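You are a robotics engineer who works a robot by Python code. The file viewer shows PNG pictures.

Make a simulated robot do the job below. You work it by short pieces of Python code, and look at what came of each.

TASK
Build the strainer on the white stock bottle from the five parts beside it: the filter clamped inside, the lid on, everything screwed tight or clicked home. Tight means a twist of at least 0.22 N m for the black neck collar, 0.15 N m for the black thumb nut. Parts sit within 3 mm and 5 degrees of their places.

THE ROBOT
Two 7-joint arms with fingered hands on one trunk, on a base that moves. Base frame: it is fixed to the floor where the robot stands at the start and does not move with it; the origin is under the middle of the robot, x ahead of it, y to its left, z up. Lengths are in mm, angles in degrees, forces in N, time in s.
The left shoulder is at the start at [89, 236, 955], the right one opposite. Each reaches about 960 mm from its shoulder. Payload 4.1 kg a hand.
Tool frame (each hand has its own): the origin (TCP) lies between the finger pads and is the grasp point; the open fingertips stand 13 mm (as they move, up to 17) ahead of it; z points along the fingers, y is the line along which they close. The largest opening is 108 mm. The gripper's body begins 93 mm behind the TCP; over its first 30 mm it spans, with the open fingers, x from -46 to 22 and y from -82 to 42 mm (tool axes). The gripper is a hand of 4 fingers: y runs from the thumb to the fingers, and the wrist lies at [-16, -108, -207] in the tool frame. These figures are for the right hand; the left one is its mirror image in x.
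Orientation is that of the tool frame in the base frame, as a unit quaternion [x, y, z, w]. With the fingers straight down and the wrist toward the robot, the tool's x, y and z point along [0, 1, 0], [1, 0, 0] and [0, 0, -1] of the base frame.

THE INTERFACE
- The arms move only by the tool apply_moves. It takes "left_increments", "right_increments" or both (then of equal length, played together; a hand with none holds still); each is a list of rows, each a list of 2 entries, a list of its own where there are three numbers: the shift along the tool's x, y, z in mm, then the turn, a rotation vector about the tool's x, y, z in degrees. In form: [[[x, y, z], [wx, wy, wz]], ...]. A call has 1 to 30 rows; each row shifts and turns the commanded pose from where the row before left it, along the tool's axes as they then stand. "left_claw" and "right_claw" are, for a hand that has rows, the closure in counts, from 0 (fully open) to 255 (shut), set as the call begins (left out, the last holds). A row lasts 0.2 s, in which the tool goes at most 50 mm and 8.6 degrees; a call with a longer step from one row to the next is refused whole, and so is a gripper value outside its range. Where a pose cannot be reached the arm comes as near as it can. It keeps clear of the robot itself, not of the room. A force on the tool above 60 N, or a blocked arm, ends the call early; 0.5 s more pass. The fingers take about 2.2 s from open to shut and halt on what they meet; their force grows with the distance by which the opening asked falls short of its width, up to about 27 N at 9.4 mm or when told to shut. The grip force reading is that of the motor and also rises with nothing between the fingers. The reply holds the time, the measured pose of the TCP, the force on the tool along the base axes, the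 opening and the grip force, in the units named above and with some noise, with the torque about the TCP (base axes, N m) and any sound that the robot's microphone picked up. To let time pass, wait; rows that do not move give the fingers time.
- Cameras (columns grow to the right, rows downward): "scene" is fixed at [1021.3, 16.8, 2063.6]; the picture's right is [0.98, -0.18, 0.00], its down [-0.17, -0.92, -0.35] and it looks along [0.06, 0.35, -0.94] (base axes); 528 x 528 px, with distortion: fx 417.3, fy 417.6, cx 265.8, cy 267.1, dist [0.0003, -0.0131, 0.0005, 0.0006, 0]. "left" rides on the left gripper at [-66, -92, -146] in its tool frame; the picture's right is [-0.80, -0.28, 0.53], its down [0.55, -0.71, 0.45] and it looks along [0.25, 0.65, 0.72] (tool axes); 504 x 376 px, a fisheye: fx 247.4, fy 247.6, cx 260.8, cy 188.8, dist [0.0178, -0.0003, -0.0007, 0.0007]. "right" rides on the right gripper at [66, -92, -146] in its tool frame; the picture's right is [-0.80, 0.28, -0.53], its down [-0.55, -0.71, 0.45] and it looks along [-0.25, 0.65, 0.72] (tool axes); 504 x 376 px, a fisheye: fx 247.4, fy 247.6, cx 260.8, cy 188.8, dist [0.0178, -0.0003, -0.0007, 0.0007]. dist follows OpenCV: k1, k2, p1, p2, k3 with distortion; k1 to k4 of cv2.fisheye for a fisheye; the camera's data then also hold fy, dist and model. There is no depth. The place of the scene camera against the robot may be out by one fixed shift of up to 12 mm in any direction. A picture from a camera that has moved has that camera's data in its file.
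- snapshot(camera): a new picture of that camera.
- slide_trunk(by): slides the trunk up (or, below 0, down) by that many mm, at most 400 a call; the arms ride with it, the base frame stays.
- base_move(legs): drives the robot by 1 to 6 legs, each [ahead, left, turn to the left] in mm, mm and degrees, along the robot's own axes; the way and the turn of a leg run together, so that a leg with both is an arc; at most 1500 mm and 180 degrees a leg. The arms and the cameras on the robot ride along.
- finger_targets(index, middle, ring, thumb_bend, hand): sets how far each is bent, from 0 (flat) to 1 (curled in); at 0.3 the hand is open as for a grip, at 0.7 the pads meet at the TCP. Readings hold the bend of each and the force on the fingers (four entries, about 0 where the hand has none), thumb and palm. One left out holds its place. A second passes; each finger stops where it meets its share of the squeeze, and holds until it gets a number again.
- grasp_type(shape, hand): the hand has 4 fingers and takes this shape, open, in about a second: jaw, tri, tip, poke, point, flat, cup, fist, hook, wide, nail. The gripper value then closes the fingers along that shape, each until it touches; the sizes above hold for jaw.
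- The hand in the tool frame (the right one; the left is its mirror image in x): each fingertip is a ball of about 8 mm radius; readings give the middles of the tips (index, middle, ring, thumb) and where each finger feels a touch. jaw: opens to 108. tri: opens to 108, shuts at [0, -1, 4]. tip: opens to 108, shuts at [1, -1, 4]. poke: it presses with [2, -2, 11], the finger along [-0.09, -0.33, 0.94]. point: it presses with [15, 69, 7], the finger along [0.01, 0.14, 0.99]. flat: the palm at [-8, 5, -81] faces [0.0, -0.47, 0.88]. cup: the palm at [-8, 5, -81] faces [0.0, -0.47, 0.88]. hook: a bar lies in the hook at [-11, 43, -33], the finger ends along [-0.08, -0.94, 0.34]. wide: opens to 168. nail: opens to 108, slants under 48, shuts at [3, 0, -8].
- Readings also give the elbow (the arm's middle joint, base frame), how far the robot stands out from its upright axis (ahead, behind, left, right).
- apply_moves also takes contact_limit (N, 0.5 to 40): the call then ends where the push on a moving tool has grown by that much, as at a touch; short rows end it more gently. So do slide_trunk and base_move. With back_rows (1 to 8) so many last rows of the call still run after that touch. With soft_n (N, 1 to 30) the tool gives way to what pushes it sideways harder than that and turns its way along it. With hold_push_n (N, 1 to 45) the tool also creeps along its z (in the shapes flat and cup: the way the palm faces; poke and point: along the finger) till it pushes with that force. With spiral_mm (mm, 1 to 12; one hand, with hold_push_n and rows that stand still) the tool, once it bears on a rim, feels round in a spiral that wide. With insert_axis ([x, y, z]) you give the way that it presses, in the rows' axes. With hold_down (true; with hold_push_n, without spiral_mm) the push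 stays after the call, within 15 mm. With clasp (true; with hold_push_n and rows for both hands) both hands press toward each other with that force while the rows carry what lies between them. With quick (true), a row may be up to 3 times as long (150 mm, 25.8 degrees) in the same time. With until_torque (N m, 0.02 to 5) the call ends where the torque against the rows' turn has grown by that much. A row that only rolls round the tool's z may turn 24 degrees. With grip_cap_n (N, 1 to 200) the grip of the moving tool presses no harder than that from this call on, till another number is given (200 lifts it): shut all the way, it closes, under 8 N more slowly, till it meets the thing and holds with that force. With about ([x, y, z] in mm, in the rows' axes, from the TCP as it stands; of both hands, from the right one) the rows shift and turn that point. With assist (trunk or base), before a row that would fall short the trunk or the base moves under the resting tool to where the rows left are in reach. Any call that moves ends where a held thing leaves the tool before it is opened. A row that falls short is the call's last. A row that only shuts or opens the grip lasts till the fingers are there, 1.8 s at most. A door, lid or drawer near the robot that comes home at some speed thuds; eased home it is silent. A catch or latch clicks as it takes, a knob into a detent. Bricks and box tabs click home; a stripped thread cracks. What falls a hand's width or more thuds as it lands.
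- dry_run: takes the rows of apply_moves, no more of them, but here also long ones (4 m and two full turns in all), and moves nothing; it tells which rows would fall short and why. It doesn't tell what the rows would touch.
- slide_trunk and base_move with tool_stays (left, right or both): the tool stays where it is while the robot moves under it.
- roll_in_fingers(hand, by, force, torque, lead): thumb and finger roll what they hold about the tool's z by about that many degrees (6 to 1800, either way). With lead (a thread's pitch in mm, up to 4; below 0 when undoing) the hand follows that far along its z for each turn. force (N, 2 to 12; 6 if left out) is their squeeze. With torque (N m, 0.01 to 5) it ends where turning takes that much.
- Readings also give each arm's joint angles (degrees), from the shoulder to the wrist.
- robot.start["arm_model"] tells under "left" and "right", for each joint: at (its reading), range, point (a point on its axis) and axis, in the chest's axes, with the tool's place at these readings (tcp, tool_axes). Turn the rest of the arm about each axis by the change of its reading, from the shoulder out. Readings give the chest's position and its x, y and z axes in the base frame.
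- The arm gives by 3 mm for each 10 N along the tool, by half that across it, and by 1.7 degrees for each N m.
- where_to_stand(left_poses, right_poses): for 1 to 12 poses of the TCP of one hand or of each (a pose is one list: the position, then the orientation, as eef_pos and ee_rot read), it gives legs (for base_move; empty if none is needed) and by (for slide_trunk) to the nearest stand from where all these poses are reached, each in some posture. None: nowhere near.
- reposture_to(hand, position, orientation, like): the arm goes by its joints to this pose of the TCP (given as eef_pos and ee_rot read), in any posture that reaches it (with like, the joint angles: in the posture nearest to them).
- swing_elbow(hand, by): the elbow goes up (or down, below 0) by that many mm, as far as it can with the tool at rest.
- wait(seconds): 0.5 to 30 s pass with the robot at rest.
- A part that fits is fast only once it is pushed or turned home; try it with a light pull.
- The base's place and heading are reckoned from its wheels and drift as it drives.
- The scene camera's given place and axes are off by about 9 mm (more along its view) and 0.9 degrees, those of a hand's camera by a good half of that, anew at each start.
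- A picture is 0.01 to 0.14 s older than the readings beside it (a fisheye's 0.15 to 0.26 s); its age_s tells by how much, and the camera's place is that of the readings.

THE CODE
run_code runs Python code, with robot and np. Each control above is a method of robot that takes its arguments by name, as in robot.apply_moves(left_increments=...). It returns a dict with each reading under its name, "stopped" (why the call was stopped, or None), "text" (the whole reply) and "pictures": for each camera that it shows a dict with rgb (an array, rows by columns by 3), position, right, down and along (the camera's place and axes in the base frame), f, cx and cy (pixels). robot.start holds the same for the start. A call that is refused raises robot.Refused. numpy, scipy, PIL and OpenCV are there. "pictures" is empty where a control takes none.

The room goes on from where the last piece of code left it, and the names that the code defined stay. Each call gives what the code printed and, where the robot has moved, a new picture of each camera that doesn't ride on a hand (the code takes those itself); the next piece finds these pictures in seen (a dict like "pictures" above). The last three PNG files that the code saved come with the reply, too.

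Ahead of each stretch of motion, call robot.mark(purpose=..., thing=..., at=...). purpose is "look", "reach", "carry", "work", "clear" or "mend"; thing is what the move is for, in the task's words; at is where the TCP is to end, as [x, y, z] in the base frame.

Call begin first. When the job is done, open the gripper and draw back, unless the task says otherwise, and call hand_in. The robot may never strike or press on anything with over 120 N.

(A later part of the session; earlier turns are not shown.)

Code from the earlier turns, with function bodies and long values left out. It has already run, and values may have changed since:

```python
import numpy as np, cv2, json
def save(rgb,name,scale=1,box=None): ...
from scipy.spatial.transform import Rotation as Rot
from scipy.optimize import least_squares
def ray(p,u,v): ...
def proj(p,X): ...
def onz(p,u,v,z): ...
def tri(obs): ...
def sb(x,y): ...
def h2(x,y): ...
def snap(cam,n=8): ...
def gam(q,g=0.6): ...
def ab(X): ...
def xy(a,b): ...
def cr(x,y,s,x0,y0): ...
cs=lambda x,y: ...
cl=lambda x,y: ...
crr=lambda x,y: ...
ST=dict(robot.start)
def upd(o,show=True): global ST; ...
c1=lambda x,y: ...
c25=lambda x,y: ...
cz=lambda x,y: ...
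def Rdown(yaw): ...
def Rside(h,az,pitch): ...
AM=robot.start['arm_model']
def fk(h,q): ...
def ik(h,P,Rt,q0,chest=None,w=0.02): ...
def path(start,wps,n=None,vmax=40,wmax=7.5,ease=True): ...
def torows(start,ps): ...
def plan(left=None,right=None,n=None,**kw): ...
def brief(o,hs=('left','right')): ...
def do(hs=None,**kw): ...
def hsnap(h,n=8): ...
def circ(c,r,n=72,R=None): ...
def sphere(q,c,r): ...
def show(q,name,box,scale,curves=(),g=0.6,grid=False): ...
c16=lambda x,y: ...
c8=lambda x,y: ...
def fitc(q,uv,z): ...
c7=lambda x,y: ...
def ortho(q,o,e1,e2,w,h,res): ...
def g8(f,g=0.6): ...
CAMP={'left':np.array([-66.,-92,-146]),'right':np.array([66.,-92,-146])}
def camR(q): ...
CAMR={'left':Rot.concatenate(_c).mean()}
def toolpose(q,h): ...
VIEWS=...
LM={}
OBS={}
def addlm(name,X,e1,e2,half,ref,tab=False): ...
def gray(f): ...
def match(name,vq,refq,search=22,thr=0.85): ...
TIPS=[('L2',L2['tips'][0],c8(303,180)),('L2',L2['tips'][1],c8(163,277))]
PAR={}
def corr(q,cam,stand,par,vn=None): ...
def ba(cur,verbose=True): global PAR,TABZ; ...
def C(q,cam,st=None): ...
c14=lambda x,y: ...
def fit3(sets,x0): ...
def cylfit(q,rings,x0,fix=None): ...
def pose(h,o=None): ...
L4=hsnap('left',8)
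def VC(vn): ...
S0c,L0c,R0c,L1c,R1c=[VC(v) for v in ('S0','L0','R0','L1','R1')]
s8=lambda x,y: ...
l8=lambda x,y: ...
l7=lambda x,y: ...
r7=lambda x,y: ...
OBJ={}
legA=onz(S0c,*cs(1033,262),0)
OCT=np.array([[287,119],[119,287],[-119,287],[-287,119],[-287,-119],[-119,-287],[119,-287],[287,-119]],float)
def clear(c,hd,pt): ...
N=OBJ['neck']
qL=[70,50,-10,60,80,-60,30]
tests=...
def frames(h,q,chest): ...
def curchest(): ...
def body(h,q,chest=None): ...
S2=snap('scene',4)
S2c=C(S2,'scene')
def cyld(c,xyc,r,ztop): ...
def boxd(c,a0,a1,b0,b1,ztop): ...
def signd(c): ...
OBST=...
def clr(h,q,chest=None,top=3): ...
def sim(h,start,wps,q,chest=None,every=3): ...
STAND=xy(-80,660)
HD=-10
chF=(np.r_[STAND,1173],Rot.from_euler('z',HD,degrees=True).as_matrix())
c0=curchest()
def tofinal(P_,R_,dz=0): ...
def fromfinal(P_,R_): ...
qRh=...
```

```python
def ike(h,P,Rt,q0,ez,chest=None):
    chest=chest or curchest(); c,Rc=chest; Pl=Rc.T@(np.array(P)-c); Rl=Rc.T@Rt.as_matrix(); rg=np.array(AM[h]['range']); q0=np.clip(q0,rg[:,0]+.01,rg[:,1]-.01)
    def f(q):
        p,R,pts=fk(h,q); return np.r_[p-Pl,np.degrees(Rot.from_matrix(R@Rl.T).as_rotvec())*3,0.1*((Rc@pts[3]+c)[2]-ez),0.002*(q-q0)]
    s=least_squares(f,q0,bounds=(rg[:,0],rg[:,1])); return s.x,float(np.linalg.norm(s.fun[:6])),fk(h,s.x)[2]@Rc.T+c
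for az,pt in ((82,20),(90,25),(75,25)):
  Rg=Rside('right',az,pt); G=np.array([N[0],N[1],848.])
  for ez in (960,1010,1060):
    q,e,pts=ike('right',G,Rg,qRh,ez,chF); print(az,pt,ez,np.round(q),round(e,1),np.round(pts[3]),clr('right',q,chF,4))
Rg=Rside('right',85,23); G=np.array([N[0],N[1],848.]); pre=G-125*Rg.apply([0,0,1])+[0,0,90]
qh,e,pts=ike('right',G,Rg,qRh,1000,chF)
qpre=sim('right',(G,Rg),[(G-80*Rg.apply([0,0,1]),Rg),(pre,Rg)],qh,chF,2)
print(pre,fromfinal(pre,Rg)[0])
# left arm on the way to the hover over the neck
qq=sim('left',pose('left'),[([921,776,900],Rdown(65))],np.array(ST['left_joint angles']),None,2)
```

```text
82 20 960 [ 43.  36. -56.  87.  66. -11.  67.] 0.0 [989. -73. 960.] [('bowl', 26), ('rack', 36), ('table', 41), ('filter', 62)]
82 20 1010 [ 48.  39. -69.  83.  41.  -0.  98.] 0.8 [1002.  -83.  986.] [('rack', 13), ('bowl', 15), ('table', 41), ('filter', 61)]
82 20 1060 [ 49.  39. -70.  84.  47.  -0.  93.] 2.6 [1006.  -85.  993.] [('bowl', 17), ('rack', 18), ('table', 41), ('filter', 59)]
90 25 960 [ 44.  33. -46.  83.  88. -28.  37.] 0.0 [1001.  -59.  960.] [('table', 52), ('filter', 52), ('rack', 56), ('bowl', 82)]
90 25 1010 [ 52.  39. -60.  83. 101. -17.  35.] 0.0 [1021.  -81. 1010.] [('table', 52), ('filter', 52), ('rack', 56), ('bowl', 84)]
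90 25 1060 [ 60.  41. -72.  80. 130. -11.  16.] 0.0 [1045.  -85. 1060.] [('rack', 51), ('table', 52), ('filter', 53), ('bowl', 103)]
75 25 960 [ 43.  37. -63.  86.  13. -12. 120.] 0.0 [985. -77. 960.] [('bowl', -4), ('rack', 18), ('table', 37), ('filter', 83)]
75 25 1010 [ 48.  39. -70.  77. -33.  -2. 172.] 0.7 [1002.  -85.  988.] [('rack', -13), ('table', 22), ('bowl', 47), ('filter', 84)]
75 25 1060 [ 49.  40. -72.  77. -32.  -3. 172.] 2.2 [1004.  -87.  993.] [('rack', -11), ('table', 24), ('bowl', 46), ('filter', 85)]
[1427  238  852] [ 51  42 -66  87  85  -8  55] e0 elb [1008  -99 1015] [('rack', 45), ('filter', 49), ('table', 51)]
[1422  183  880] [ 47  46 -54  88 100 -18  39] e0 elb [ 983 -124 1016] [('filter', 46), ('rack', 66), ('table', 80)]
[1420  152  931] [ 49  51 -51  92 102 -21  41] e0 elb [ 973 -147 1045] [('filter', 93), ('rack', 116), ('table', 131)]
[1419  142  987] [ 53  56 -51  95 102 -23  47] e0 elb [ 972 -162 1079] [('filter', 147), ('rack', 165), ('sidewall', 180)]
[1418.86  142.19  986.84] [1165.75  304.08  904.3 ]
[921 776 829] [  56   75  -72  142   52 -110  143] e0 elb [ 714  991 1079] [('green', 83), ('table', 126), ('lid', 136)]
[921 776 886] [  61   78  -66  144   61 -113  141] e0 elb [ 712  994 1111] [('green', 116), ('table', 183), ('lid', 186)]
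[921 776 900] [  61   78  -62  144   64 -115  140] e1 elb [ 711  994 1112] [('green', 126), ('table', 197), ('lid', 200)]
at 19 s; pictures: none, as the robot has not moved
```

```python
chF=(np.r_[STAND,1193],Rot.from_euler('z',HD,degrees=True).as_matrix())
c0=(curchest()[0]+[0,0,100],curchest()[1])
Rg=Rside('right',95,25); G=np.array([N[0],N[1],850.]); preR=G-135*Rg.apply([0,0,1])+[0,0,75]
preL=np.array([N[0]-45,N[1]+35,1030.]); RL=Rdown(45)
wR=fromfinal(preR,Rg); wL=fromfinal(preL,RL); print(wR[0],wL[0])
up=lambda pz:(pz[0]+[0,0,100],pz[1])
print('L');qa=sim('left',up(pose('left')),[([940,745,975],Rdown(63)),wL],np.array(ST['left_joint angles']),c0)
print('R');qb=sim('right',up(pose('right')),[wR],np.array(ST['right_joint angles']),c0)
print('R2');qb2=sim('right',(preR,Rg),[(G-85*Rg.apply([0,0,1]),Rg),(G,Rg)],qb,chF,2)
print('L2');qa2=sim('left',(preL,RL),[([N[0],N[1],925],Rdown(45)),([N[0],N[1],920],Rdown(-90))],qa,chF)
for t in np.linspace(0,1,6):
    c=np.array(ST['robot x, y, heading'][:2])*(1-t)+STAND*t; hd=HD*t; ch=(np.r_[c,1193],Rot.from_euler('z',hd,degrees=True).as_matrix())
    print(np.round(c),round(clear(c,hd,xy(-330,426))-12),round(clear(c,hd,xy(40,978))-18),clr('left',qa,ch,1),clr('right',qb,ch,1))
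```

```text
[1187.29  300.48  979.43] [1105.55  445.44 1027.56]
L
[926 769 934] [  57   74  -71  141   53 -111  143] e0 elb [ 721  987 1179] [('green', 153), ('lid', 226), ('purple', 227)]
[961 708 992] [  71   67  -72  138   65 -115  144] e0 elb [ 780  944 1212] [('green', 213), ('purple', 240), ('lid', 254)]
[1009  622 1015] [  82   54  -76  127   70 -115  145] e0 elb [ 843  867 1235] [('purple', 230), ('lid', 266), ('green', 269)]
[1070  511 1026] [  88   37  -78  108   70 -114  140] e0 elb [ 892  757 1239] [('purple', 219), ('green', 253), ('lid', 291)]
[1106  445 1028] [  91   27  -79   93   69 -111  135] e0 elb [ 904  686 1239] [('purple', 231), ('green', 264), ('sign', 296)]
R
[1026  333 1329] [  96   48  -40  109   79 -112   75] e0 elb [ 856   40 1326] [('sidewall', 419), ('table', 451), ('rack', 453)]
[1072  324 1229] [ 76  51 -34 113  74 -93  73] e0 elb [ 846  -13 1214] [('table', 345), ('rack', 356), ('sidewall', 371)]
[1118  314 1129] [ 58  48 -28 108  73 -73  64] e0 elb [ 816  -32 1107] [('table', 258), ('rack', 295), ('bowl', 307)]
[1164  305 1029] [ 47  40 -23  91  84 -59  42] e0 elb [ 795   -9 1026] [('bowl', 162), ('table', 198), ('rack', 240)]
[1187  300  979] [ 45  34 -18  77  94 -59  26] e0 elb [ 799   23 1001] [('bowl', 90), ('rack', 167), ('table', 171)]
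R2
[1439  138  964] [ 45  33 -18  76  94 -59  24] e0 elb [1007  -67  995] [('rack', 102), ('table', 120), ('filter', 125)]
[1437  165  904] [ 42  28 -20  73  93 -55  19] e0 elb [1002  -44  969] [('filter', 65), ('rack', 80), ('table', 95)]
[1433  208  867] [ 40  24 -22  73  90 -51  18] e0 elb [999 -20 949] [('filter', 33), ('rack', 65), ('table', 71)]
[1429  257  850] [ 39  21 -25  74  85 -47  21] e0 elb [998   3 934] [('filter', 41), ('rack', 50), ('table', 54)]
L2
[1392  285 1010] [  90   25  -80   90   67 -109  134] e0 elb [1225  554 1230] [('sign', 125), ('wall', 147), ('yellow', 215)]
[1429  257  925] [ 86  17 -87  74  61 -99 129] e0 elb [1216  511 1182] [('sign', 115), ('wall', 145), ('yellow', 154)]
[1429  257  923] [ 86  23 -89  84  55 -89 116] e0 elb [1225  553 1190] [('sign', 99), ('yellow', 141), ('wall', 143)]
[1429  257  922] [ 85  29 -91  91  50 -76 102] e0 elb [1228  592 1196] [('sign', 90), ('yellow', 129), ('wall', 131)]
[1429  257  921] [ 84  34 -92  94  49 -61  85] e0 elb [1228  624 1201] [('sign', 85), ('wall', 119), ('yellow', 120)]
[1429  257  920] [ 85  37 -93  93  55 -46  63] e0 elb [1226  644 1210] [('sign', 88), ('wall', 101), ('yellow', 116)]
[1429  257  920] [ 86  38 -94  89  75 -35  30] e0 elb [1226  646 1223] [('wall', 71), ('sign', 98), ('yellow', 117)]
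[1429  257  920] [ 83  36 -83  80  99 -42 -14] e0 elb [1227  637 1200] [('wall', 32), ('sign', 82), ('yellow', 122)]
[1429  257  920] [ 81  33 -77  74 107 -50 -32] e0 elb [1227  624 1186] [('wall', 15), ('sign', 74), ('yellow', 126)]
[434. 425.] 52 104 [('purple', 234)] [('bowl', 92)]
[491. 418.] 38 66 [('purple', 244)] [('bowl', 104)]
[547. 411.] 31 28 [('sign', 248)] [('bowl', 132)]
[604. 404.] 28 30 [('sign', 205)] [('table', 130)]
[661. 396.] 28 31 [('sign', 165)] [('rack', 125)]
[718. 389.] 32 28 [('sign', 130)] [('rack', 108)]
at 19 s; pictures: none, as the robot has not moved
```

```python
robot.mark(purpose='carry',thing='black neck collar',at=[float(x) for x in preL])
o=upd(robot.slide_trunk(by=100),False); brief(o,['left'])
if o['stopped'] is None and o['left_width']>30:
    pl=plan(left=[([940,745,975],Rdown(63)),wL],right=[wR])
    d=robot.dry_run(**pl); print(d['text'])
    if 'every row is in reach' in d['text']:
        o=do(**pl)
L5=hsnap('left',8); R5=hsnap('right',8)
save(gam(L5),'l.png',2.5); save(gam(R5),'r.png',2.5)
```

```text
t 20.4 stopped: None
left [922.5 777.4 913.2] yaw 65.2 z [0.0, 0.0, -1.0] F [0.2, 0.5, -0.1] T [0.0, -0.03, 0.01] w 38.9 grip 14.0 ff [6.8, 5.4, 0.0, 0.0, 12.6, 0.1]
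   q [55.3, 74.4, -73.5, 141.8, 49.8, -109.7, 144.2] elbow [713.3, 990.4, 1175.3] tips [[-10.3, 25.3, 3.4], [10.2, 24.9, 3.7], [26.4, -3.4, -70.5], [1.6, -30.2, 2.5]]
  > left_touch: [[-8.8, 20.8, 4.3], [9.1, 20.3, 3.3], -, [1.2, -24.6, 2.3]]
every row is in reach
left fingertips at the last pose, as now bent (base frame): [[1127.0, 459.0, 1023.0], [1110.0, 470.0, 1023.0], [1080.0, 456.0, 1098.0], [1085.0, 420.0, 1024.0]]
right fingertips at the last pose, as now bent (base frame): [[1243.0, 322.0, 987.0], [1246.0, 315.0, 970.0], [1249.0, 304.0, 955.0], [1128.0, 282.0, 974.0]]
t 24.1 stopped: None
left [1101.8  442.4 1026.8] yaw 54.7 z [-0.006, -0.0, -1.0] F [0.4, 0.9, -0.3] T [0.03, 0.05, 0.04] w 38.5 grip 14.0 ff [6.8, 5.4, 0.0, 0.0, 12.3, 0.0]
   q [101.7, 28.5, -91.9, 95.0, 79.5, -100.7, 139.4] elbow [896.5, 678.8, 1303.7] tips [[-10.3, 25.3, 3.4], [10.2, 24.9, 3.7], [26.4, -3.4, -70.5], [1.6, -30.2, 2.5]]
right [1187.8  297.8  980.8] yaw 15.2 z [-0.239, 0.874, -0.422] F [0.0, 0.3, 0.0] T [0.01, 0.02, 0.01] w 107.8 grip 0.1 ff [0.0, 0.1, 0.0, 0.0, 0.0, 0.0]
   q [46.6, 38.6, -24.7, 78.3, 100.5, -53.9, 25.7] elbow [797.5, 1.6, 1015.8] tips [[9.3, 60.9, 4.2], [-9.6, 62.1, 4.4], [-28.3, 62.9, 0.2], [-7.4, -60.9, 2.3]]
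  > left_touch: [[-8.8, 21.1, 4.4], [8.0, 19.8, 4.3], -, [1.3, -24.7, 2.8]]
  > left joints allow a turn about the tool's z of: [220.0, -80.0]
  > right joints allow a turn about the tool's z of: [110.0, -50.0]
at 24 s; pictures: scene, l.png, r.png
```

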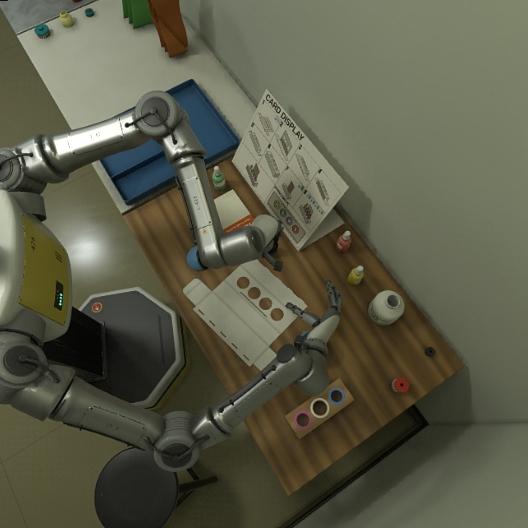

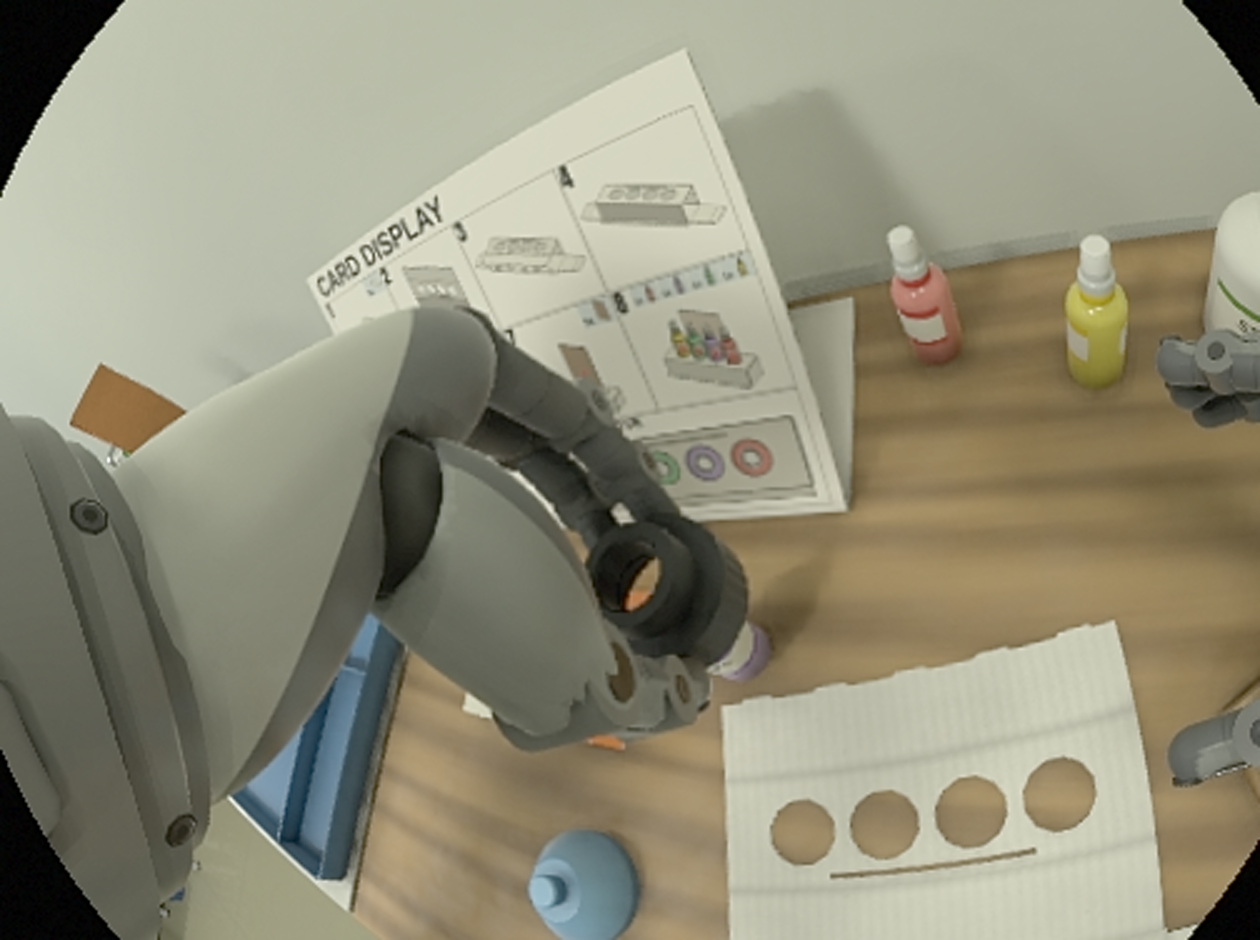

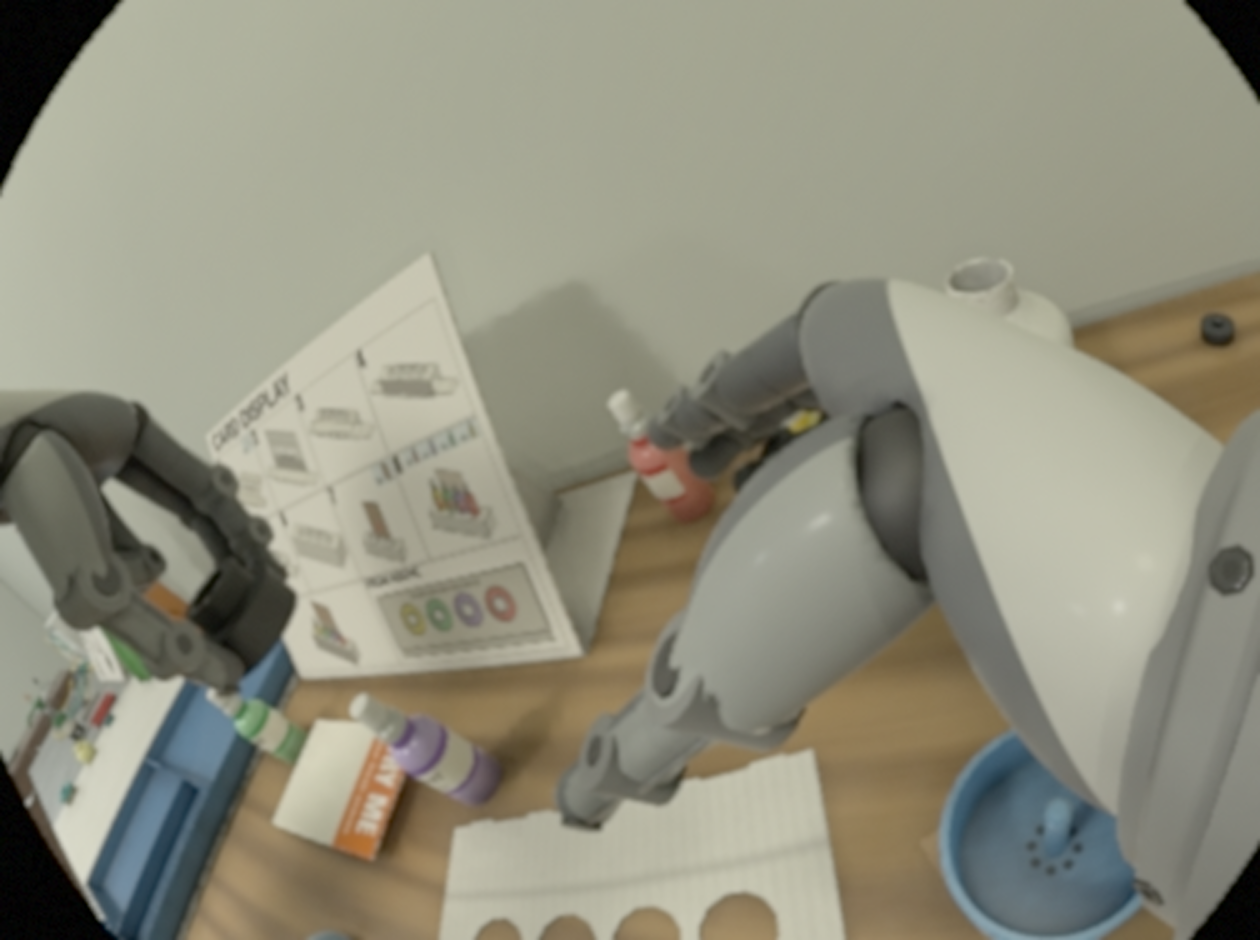

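```python
def addview(vn,q,cam,st,search=12):
    VIEWS[vn]=(q,cam,st); got=[]
    qc=corr(q,cam,st,PAR)
    for nm,m in LM.items():
        if 'half' not in m or 'Xba' not in m: continue
        rq=VC(m['ref']); keep=m['X']
        o_,d_=ray(rq,*OBS[nm][m['ref']]); m['X']=o_+d_*((m['Xba']-o_)@d_)
        uv=match(nm,qc,rq,search=search,thr=0.9); m['X']=keep
        if uv is not None: OBS[nm][vn]=uv; got.append(nm)
    print(vn,got)
addview('L5',L5,'left',1); addview('R5',R5,'right',1); addview('L4',L4,'left',1)
ba(1)
S3=C(snap('scene',4),'scene')
def octo(c,hd,z): 
    P=Rot.from_euler('z',hd,degrees=True).apply(np.c_[OCT,np.zeros(8)])+[c[0],c[1],z]
    return np.vstack([np.linspace(P[i],P[(i+1)%8],20) for i in range(8)])
rb=ST['robot x, y, heading']; print(rb,ST['chest position'])
show(S3,'s.png',(40,250,260,500),5,[octo(rb,rb[2],60),octo(STAND,HD,60),circ(np.r_[xy(-330,426),0],12),octo(rb,rb[2],290)])
```

```text
L5 ['s2', 's3', 's7', 's10', 's11', 's14', 't0', 't1', 't2', 't3', 't4', 't5', 'c1']
R5 ['s2', 's3', 's5', 's6', 's7', 's10', 't4', 't5', 'c0', 'c1', 'c3', 'c6']
L4 ['c0', 'c1']
scene [ 0.58  9.14 -9.9  -0.28 -0.27  0.29] +- [3.97 4.39 1.3  0.19 0.17 0.05]
left [-0.56  0.93 -1.33  0.15  0.4   0.32] +- [0.42 0.49 0.29 0.05 0.04 0.04]
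right [ 2.92  3.27  5.32 -0.52  0.11 -0.15] +- [0.66 0.63 0.67 0.05 0.08 0.04]
('st', 0) [-6.13 -6.11 -0.09] +- [0.56 0.47 0.07]
table card z 803.4 +- 0.4
{'S0': (35, 0.12), 'L0': (19, 0.12), 'R0': (12, 0.17), 'L1': (29, 0.17), 'R1': (35, 0.17), 'L2': (9, 0.17), 'L3': (4, 0.99), 'L5': (13, 0.12), 'R5': (12, 0.11), 'L4': (2, 0.5), 'tip10': (1, 2.4), 'tip11': (1, 0.87)}
[434.0, 424.8, -0.3] [436.1, 425.1, 1193.7]
at 24 s; pictures: s.png
```

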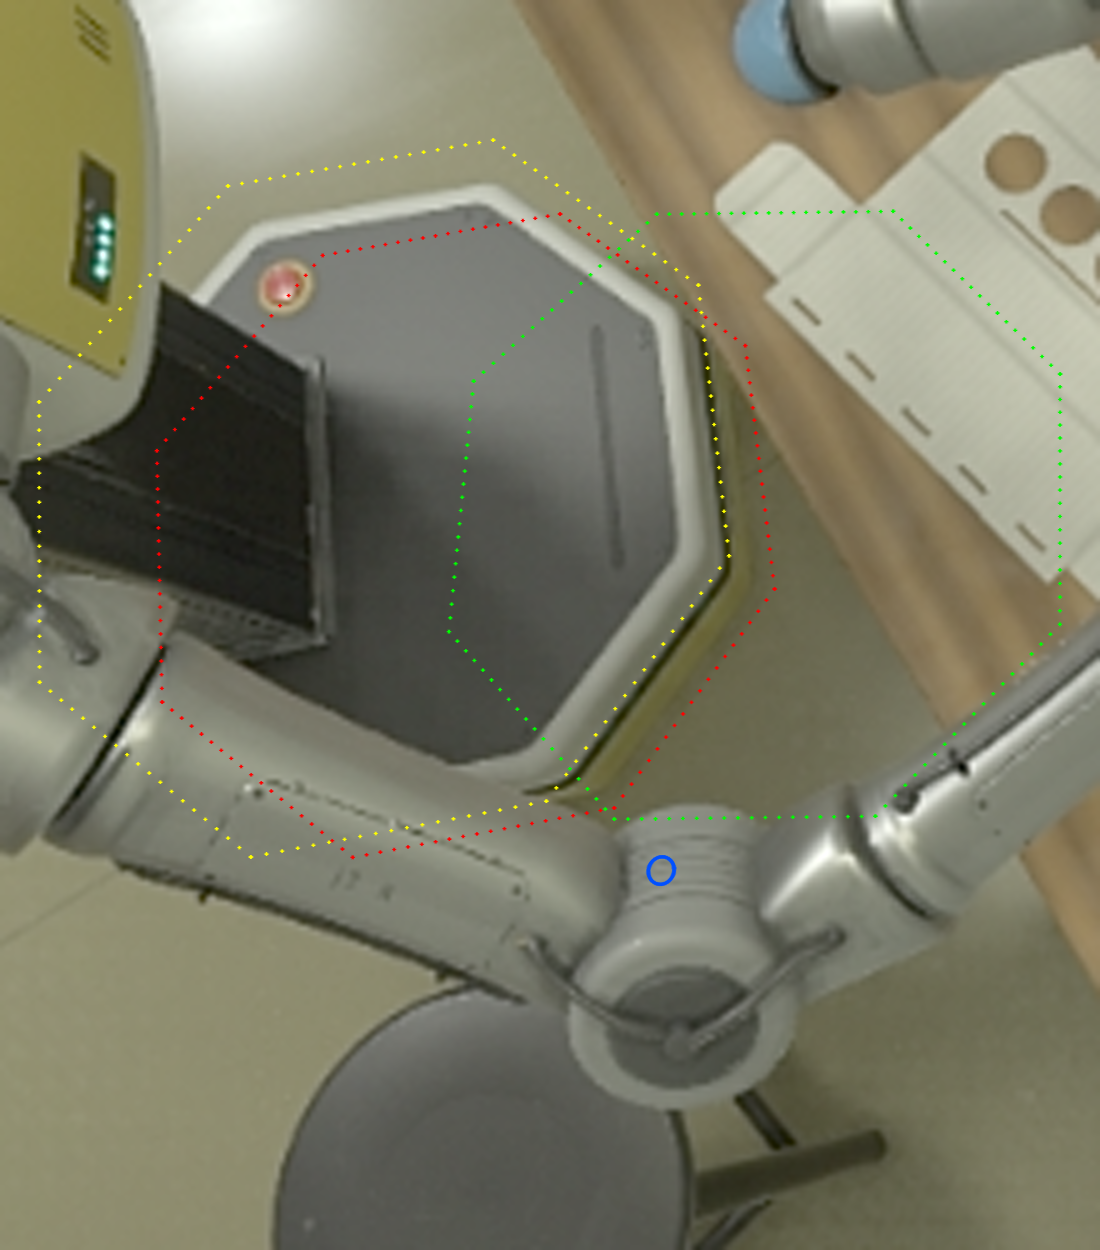

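```python
robot.mark(purpose='carry',thing='black neck collar',at=[float(x) for x in preL])
o=upd(robot.base_move(legs=[[60,0,-9.7],[226,9,0]]),False); brief(o); print(o['robot x, y, heading'],o['chest position'])
L6=hsnap('left',8); R6=hsnap('right',8)
save(gam(L6),'l.png',2.5); save(gam(R6),'r.png',2.5)
```

```text
t 27.5 stopped: None
left [1375.4  297.8 1027.4] yaw 45.3 z [-0.007, 0.005, -1.0] F [0.5, 0.0, 0.0] T [-0.04, 0.02, -0.01] w 38.5 grip 14.2 ff [6.9, 5.8, 0.1, 0.0, 12.3, 0.0]
   q [101.7, 28.5, -91.8, 95.0, 79.5, -100.7, 139.5] elbow [1207.7, 562.3, 1303.6] tips [[-9.3, 26.5, 3.7], [9.4, 24.7, 3.9], [26.4, -3.4, -70.5], [1.6, -30.2, 2.5]]
right [1435.1  140.7  981.3] yaw 5.7 z [-0.091, 0.903, -0.419] F [0.7, -0.2, 0.1] T [0.02, -0.03, -0.03] w 107.8 grip 0.2 ff [0.1, 0.0, 0.1, 0.0, 0.0, 0.0]
   q [46.6, 38.6, -24.7, 78.3, 100.5, -53.9, 25.8] elbow [995.4, -90.2, 1020.5] tips [[9.3, 60.9, 4.2], [-9.6, 62.1, 4.4], [-28.3, 62.9, 0.2], [-7.4, -60.9, 2.3]]
  > left_touch: [[-7.3, 22.2, 4.5], [7.3, 20.3, 4.1], -, [1.1, -23.4, 2.9]]
[707.0, 391.1, -9.8] [712.6, 389.9, 1193.1]
at 27 s; pictures: scene, l.png, r.png
```

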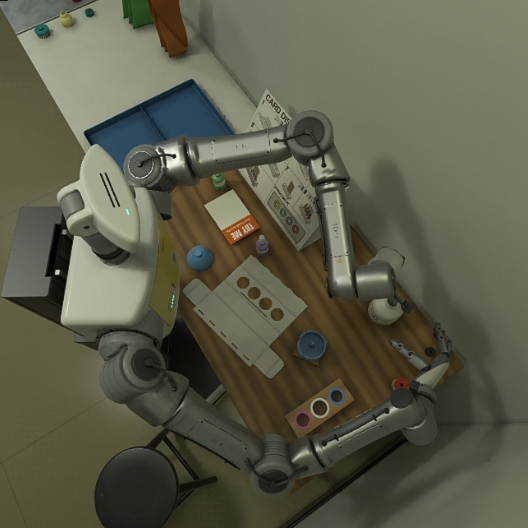

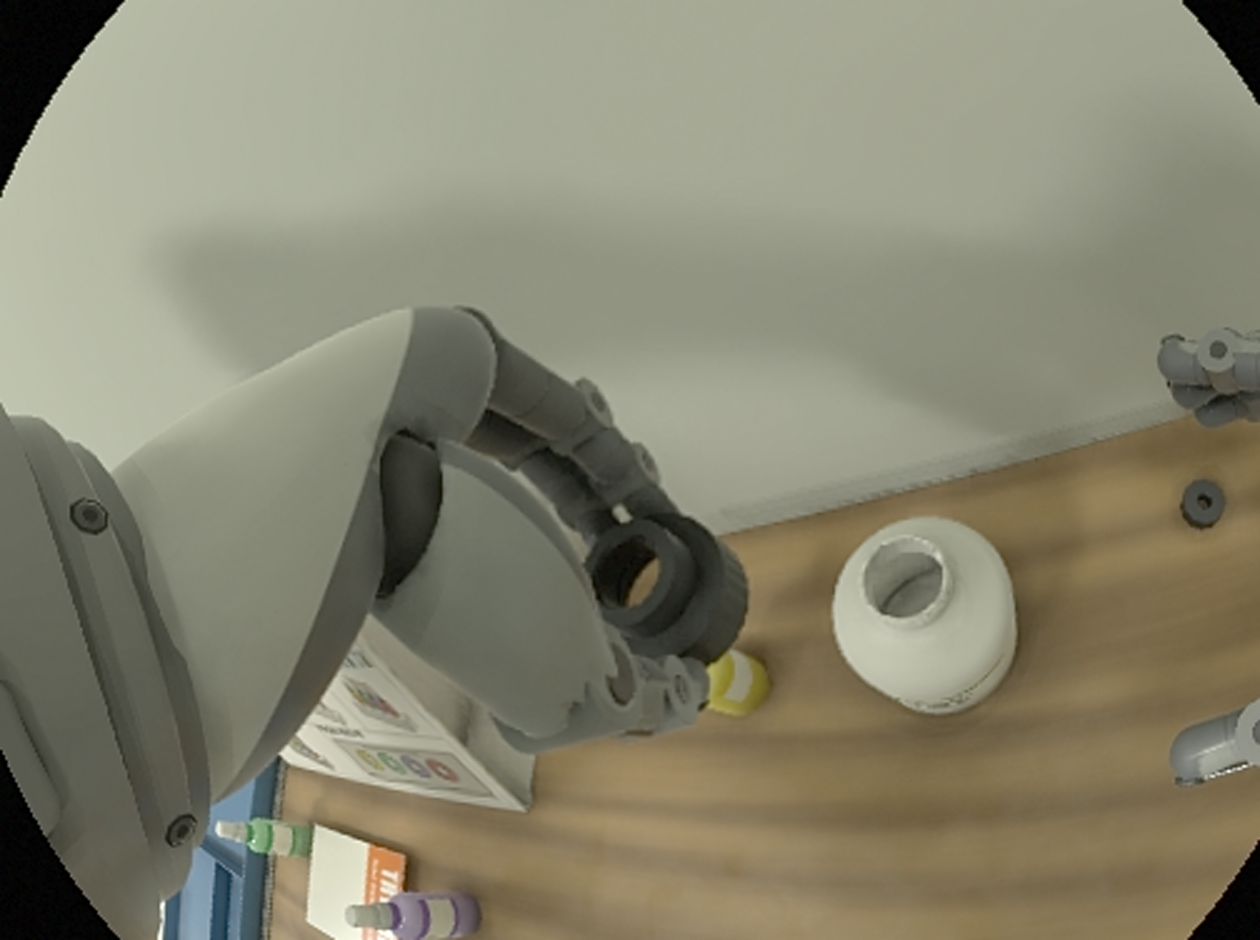

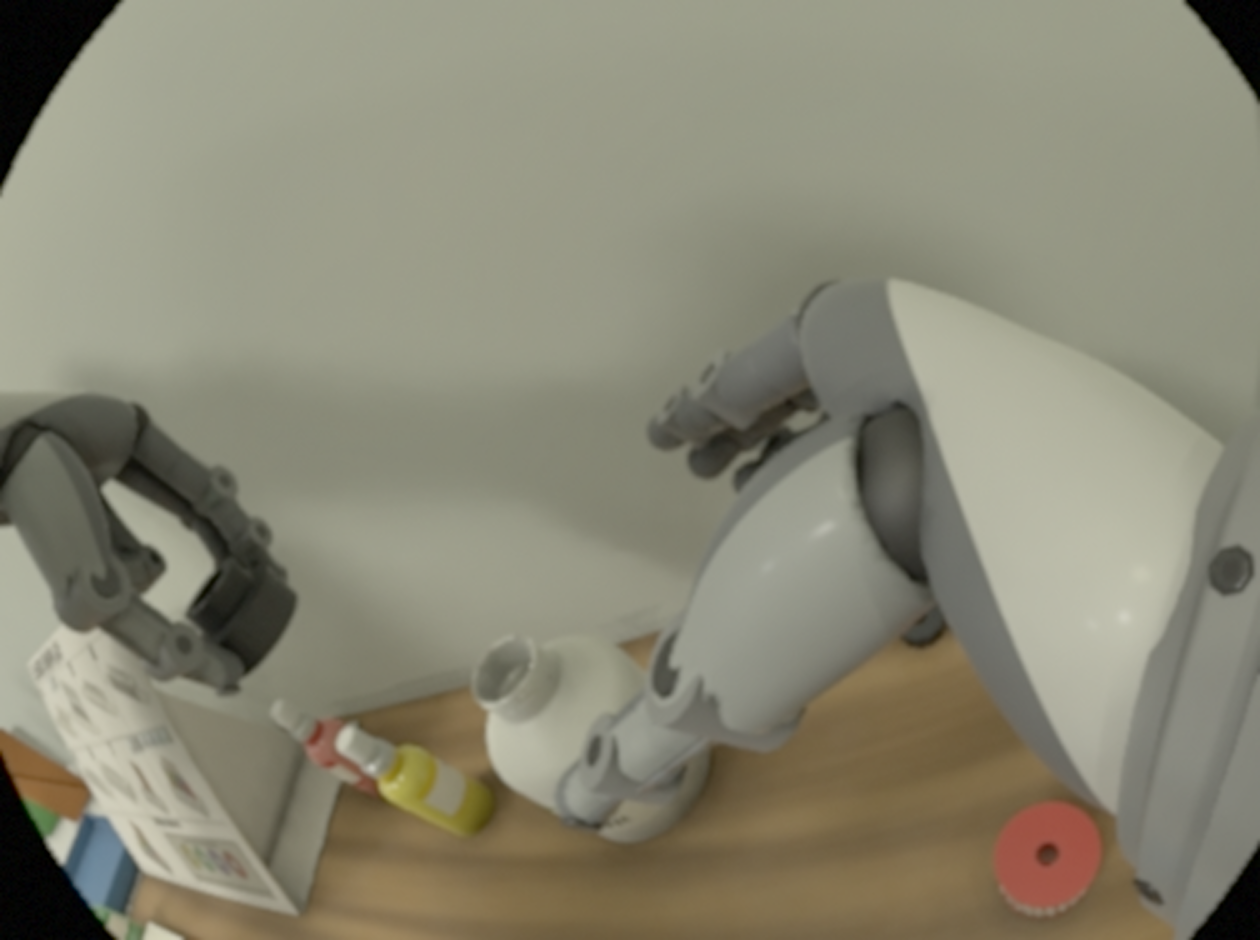

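```python
L6=hsnap('left',16); R6=hsnap('right',16)
show(L6,'l.png',(325,195,420,295),11,g=0.9)
show(R6,'r.png',(120,230,300,350),7,g=0.8)
show(L6,'l2.png',(445,120,504,325),6,g=0.5)
```

```text
at 27 s; pictures: l.png, r.png, l2.png
```

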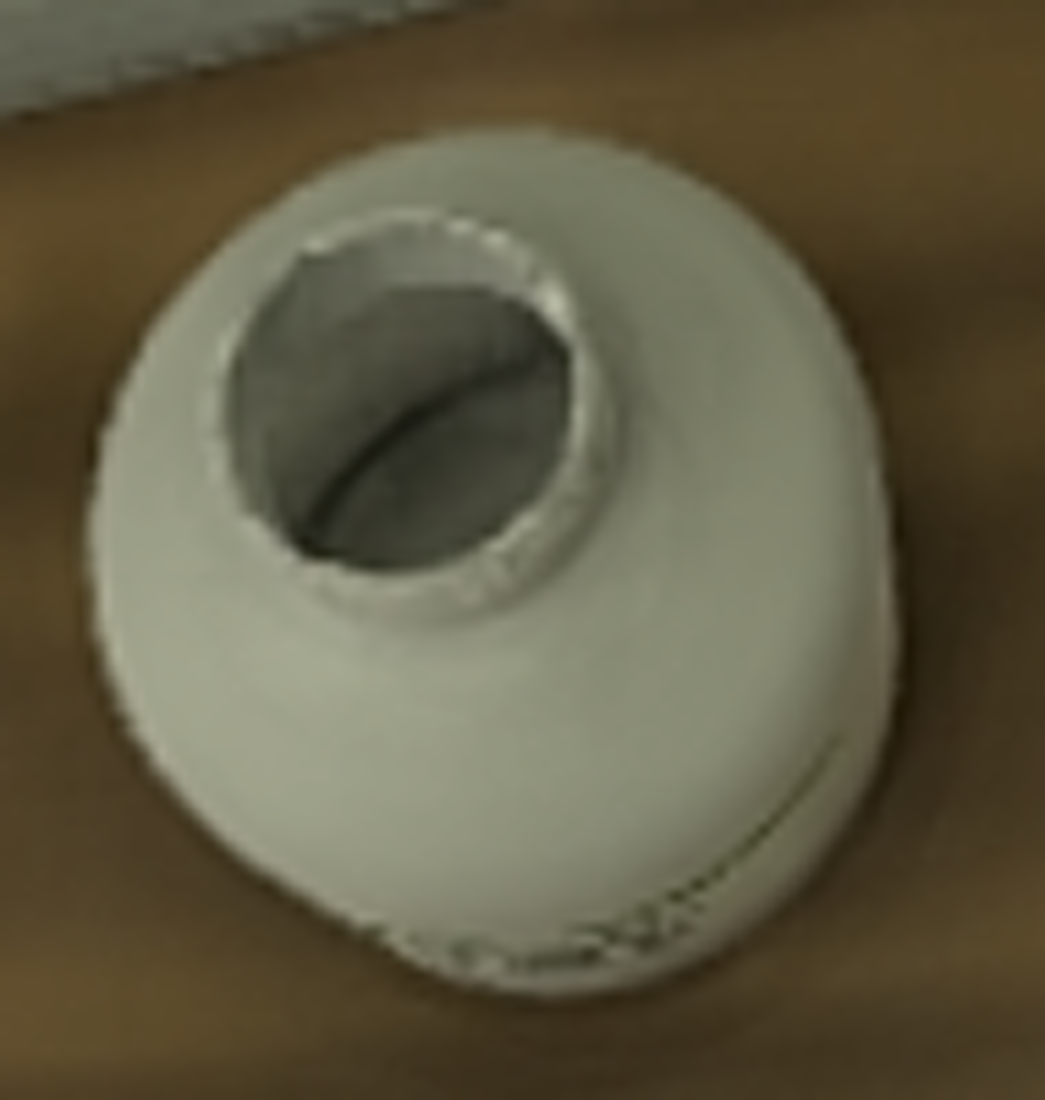

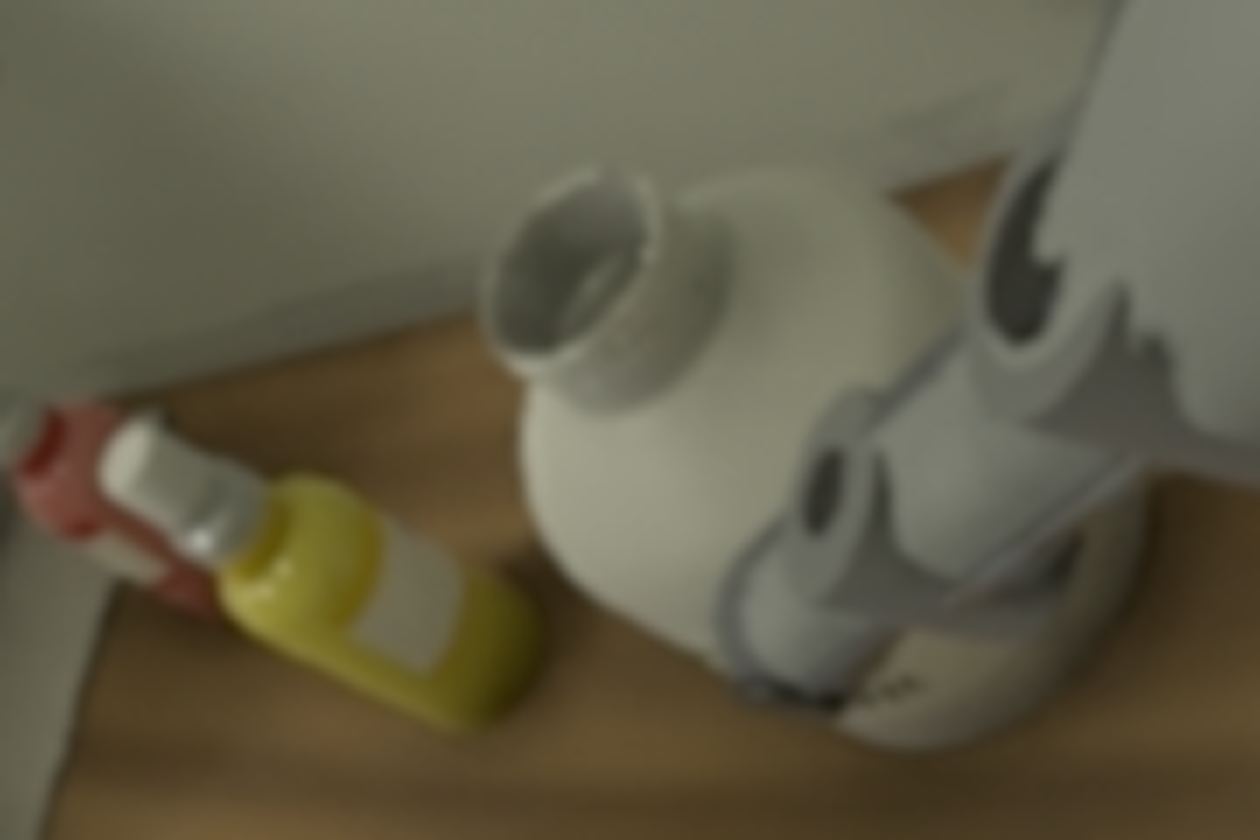

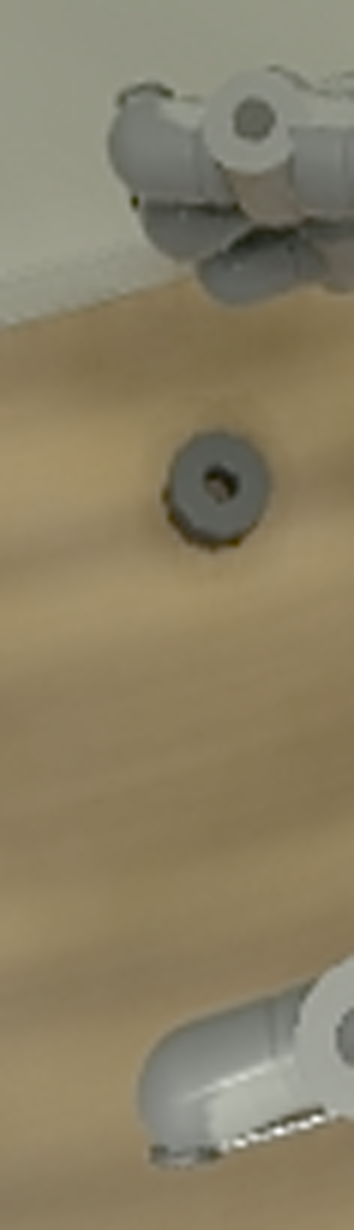

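```python
c11=lambda x,y:cr(x,y,11,325,195); r7b=lambda x,y:cr(x,y,7,120,230); c6=lambda x,y:cr(x,y,6,445,120)
def ba(cur,verbose=True):
    global PAR,TABZ
    stands=sorted({v[2] for v in VIEWS.values() if v[2] is not None and v[2]!=cur})
    hv=[vn for vn,v in VIEWS.items() if v[1]!='scene']
    keys=[('scene',6),('left',6),('right',6)]+[(('st',s),3) for s in stands]+[(('v',vn),6) for vn in hv]
    names=[n for n in OBS if len(OBS[n])>=2]
    sig=np.r_[[15,15,15,.8,.8,.8],[3,3,3,.35,.35,.35]*2,[25,25,1.5]*len(stands),[.5,.5,.5,.06,.06,.06]*len(hv)]
    npar=len(sig)
    byv={vn:[(i,OBS[n][vn]) for i,n in enumerate(names) if vn in OBS[n]] for vn in VIEWS}
    tab=[i for i,n in enumerate(names) if LM[n]['tab']]
    def unpack(x):
        par={};k=0
        for key,n in keys: par[key]=x[k:k+n]; k+=n
        return par,x[npar],x[npar+1:].reshape(-1,3)
    def f(x,det=False):
        par,tz,X=unpack(x); r=[x[:npar]/sig,(X[tab,2]-tz)/0.4]; D={}
        for vn,(q,cam,st) in VIEWS.items():
            if not byv[vn]: continue
            qq=corr(q,cam,st,par,vn); e=proj(qq,X[[i for i,_ in byv[vn]]])-np.array([u for _,u in byv[vn]]); r.append(e.ravel()/0.22); D[vn]=e
        for tp in TIPS:
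            vn,t,uv=tp[:3]; hn=tp[3] if len(tp)>3 else vn
            q,cam,st=VIEWS[vn]; P_,R_=toolpose(VIEWS[hn][0],VIEWS[hn][1]); e=proj(corr(q,cam,None,par),P_+R_.apply(t))[0]-uv; r.append(e/1.0); D['tip%d'%len(D)]=e[None]
        return D if det else np.concatenate(r)
    x0=np.r_[np.concatenate([PAR.get(k,np.zeros(n)) for k,n in keys]),803,np.array([LM[n].get('Xba',LM[n]['X']) for n in names]).ravel()]
    s=least_squares(f,x0,loss='soft_l1',f_scale=1.5,x_scale='jac',max_nfev=25); PAR,TABZ,X=unpack(s.x)
    cov=np.sqrt(np.diag(np.linalg.pinv(s.jac.T@s.jac)))
    for i,n in enumerate(names): LM[n]['Xba']=X[i]
    if verbose:
        k=0
        for key,n in keys:
            if key[0]!='v': print(key,PAR[key],'+-',cov[k:k+n])
            k+=n
        print('table card z',round(TABZ,1),'+-',round(cov[npar],1)); print({k:(len(e),round(float(np.median(np.linalg.norm(e,axis=1))),2)) for k,e in f(s.x,True).items()})
def corr(q,cam,stand,par,vn=None):
    R=camR(q); Pq=np.array(q['position'],float); e=par.get(cam,np.zeros(6))+par.get(('v',vn),0)
    Pq=Pq+R.apply(e[:3]); R=R*Rot.from_rotvec(np.radians(e[3:]))
    if ('st',stand) in par:
        s=par[('st',stand)]; Rz=Rot.from_rotvec([0,0,np.radians(s[2])]); c=np.array([1100,400,0.]); Pq=Rz.apply(Pq-c)+c+[s[0],s[1],0]; R=Rz*R
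    M=R.as_matrix(); d=dict(q); d.update(position=Pq,right=M[:,0],down=M[:,1],along=M[:,2]); return d
def VC(vn): q,cam,st=VIEWS[vn]; return corr(q,cam,st,PAR,vn)
addview('L6',L6,'left',2,16); addview('R6',R6,'right',2,16)
def lm(n,X,**ob): LM.setdefault(n,dict(X=np.array(X,float),tab=False)); OBS.setdefault(n,{}).update(ob)
lm('neck',OBJ['neck'],S0=s8(903,165),L1=l8(179,113),L6=c11(402,400),R6=r7b(572,267),R5=c25(980,276))
lm('nut',OBJ['nut'],S0=s8(1204,570),L6=c6(220,482),R5=c25(1218,324))
lm('filter',OBJ['filter'],S0=s8(973,837),L1=l8(562,94),R6=c25(1047,853))
lm('yellow',OBJ['yellow'],S0=sb(762,432),R6=r7b(127,458),L5=c25(1094,243))
lm('knob',OBJ['knob'],S0=cr(229,932,10,175,160),L1=c25(1242,608),R1=c25(116,710),L5=c25(543,891))
lm('stud',OBJ['stud'],S0=s8(262,505),L1=l8(838,368),R5=c25(1059,809))
lm('signTR',OBJ['signTR'],S0=(348.5,187),L1=c25(842,111),L5=c25(687,48),R5=c25(431,253))
TIPS=TIPS[:2]+[('R6',np.array([9.3,60.9,4.2]),c25(665,432)),('R6',np.array([-9.6,62.1,4.4]),c25(706,459)),('L6',np.array([9.3,60.9,4.2]),c6(158,150),'R6')]
ba(2)
for n in ('neck','nut','filter','yellow','knob','stud','signTR'): OBJ[n]=LM[n]['Xba']; print(n,OBJ[n])
L6c=VC('L6'); R6c=VC('R6')
inner=[(228,400),(245,330),(305,255),(400,222),(490,245),(550,305),(573,380),(560,470),(490,545),(400,575),(310,555),(245,490)]
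print('inner',fitc(L6c,[c11(*t) for t in inner],OBJ['neck'][2]))
N=OBJ['neck']
rings=[circ([N[0],N[1],N[2]],19),circ([N[0],N[1],N[2]-18],19),circ([N[0],N[1],880],46),circ([N[0],N[1],806],46)]
show(L6c,'l.png',(325,195,420,295),9,rings,g=0.9); show(R6c,'r.png',(170,230,300,350),7,rings,g=0.8)
```

```text
L6 ['s9', 's10', 'c0', 'c1', 'c2']
R6 ['c0']
scene [ -3.45  16.45 -13.1   -0.04  -0.27   0.28] +- [3.09 3.23 1.69 0.13 0.13 0.1 ]
left [-1.23  1.14 -1.58  0.17  0.37  0.24] +- [0.56 0.49 0.7  0.07 0.07 0.07]
right [ 4.52  3.07  4.87 -0.5   0.02 -0.18] +- [0.63 0.54 0.9  0.06 0.08 0.07]
('st', 0) [-11.76  -8.69  -0.12] +- [1.6  1.44 0.11]
('st', 1) [-4.6  -0.82 -0.04] +- [0.89 0.91 0.07]
table card z 803.4 +- 0.8
{'S0': (42, 0.13), 'L0': (19, 0.11), 'R0': (12, 0.14), 'L1': (34, 0.12), 'R1': (36, 0.14), 'L2': (9, 0.12), 'L3': (4, 0.21), 'L5': (16, 0.16), 'R5': (16, 0.1), 'L4': (2, 0.05), 'L6': (7, 0.09), 'R6': (4, 0.19), 'tip12': (1, 1.49), 'tip13': (1, 0.71), 'tip14': (1, 0.5), 'tip15': (1, 0.07), 'tip16': (1, 4.37)}
neck [1421.39  253.24  924.17]
nut [1525.9   107.47  812.53]
filter [1402.73   30.75  844.77]
yellow [1359.74  370.58  914.78]
knob [888.96 536.46 848.75]
stud [1174.15  183.07  897.64]
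signTR [1346.08  558.58 1063.39]
inner (array([1421.65,  253.66]), np.float64(34.9), 0.31)
at 27 s; pictures: l.png, r.png
```

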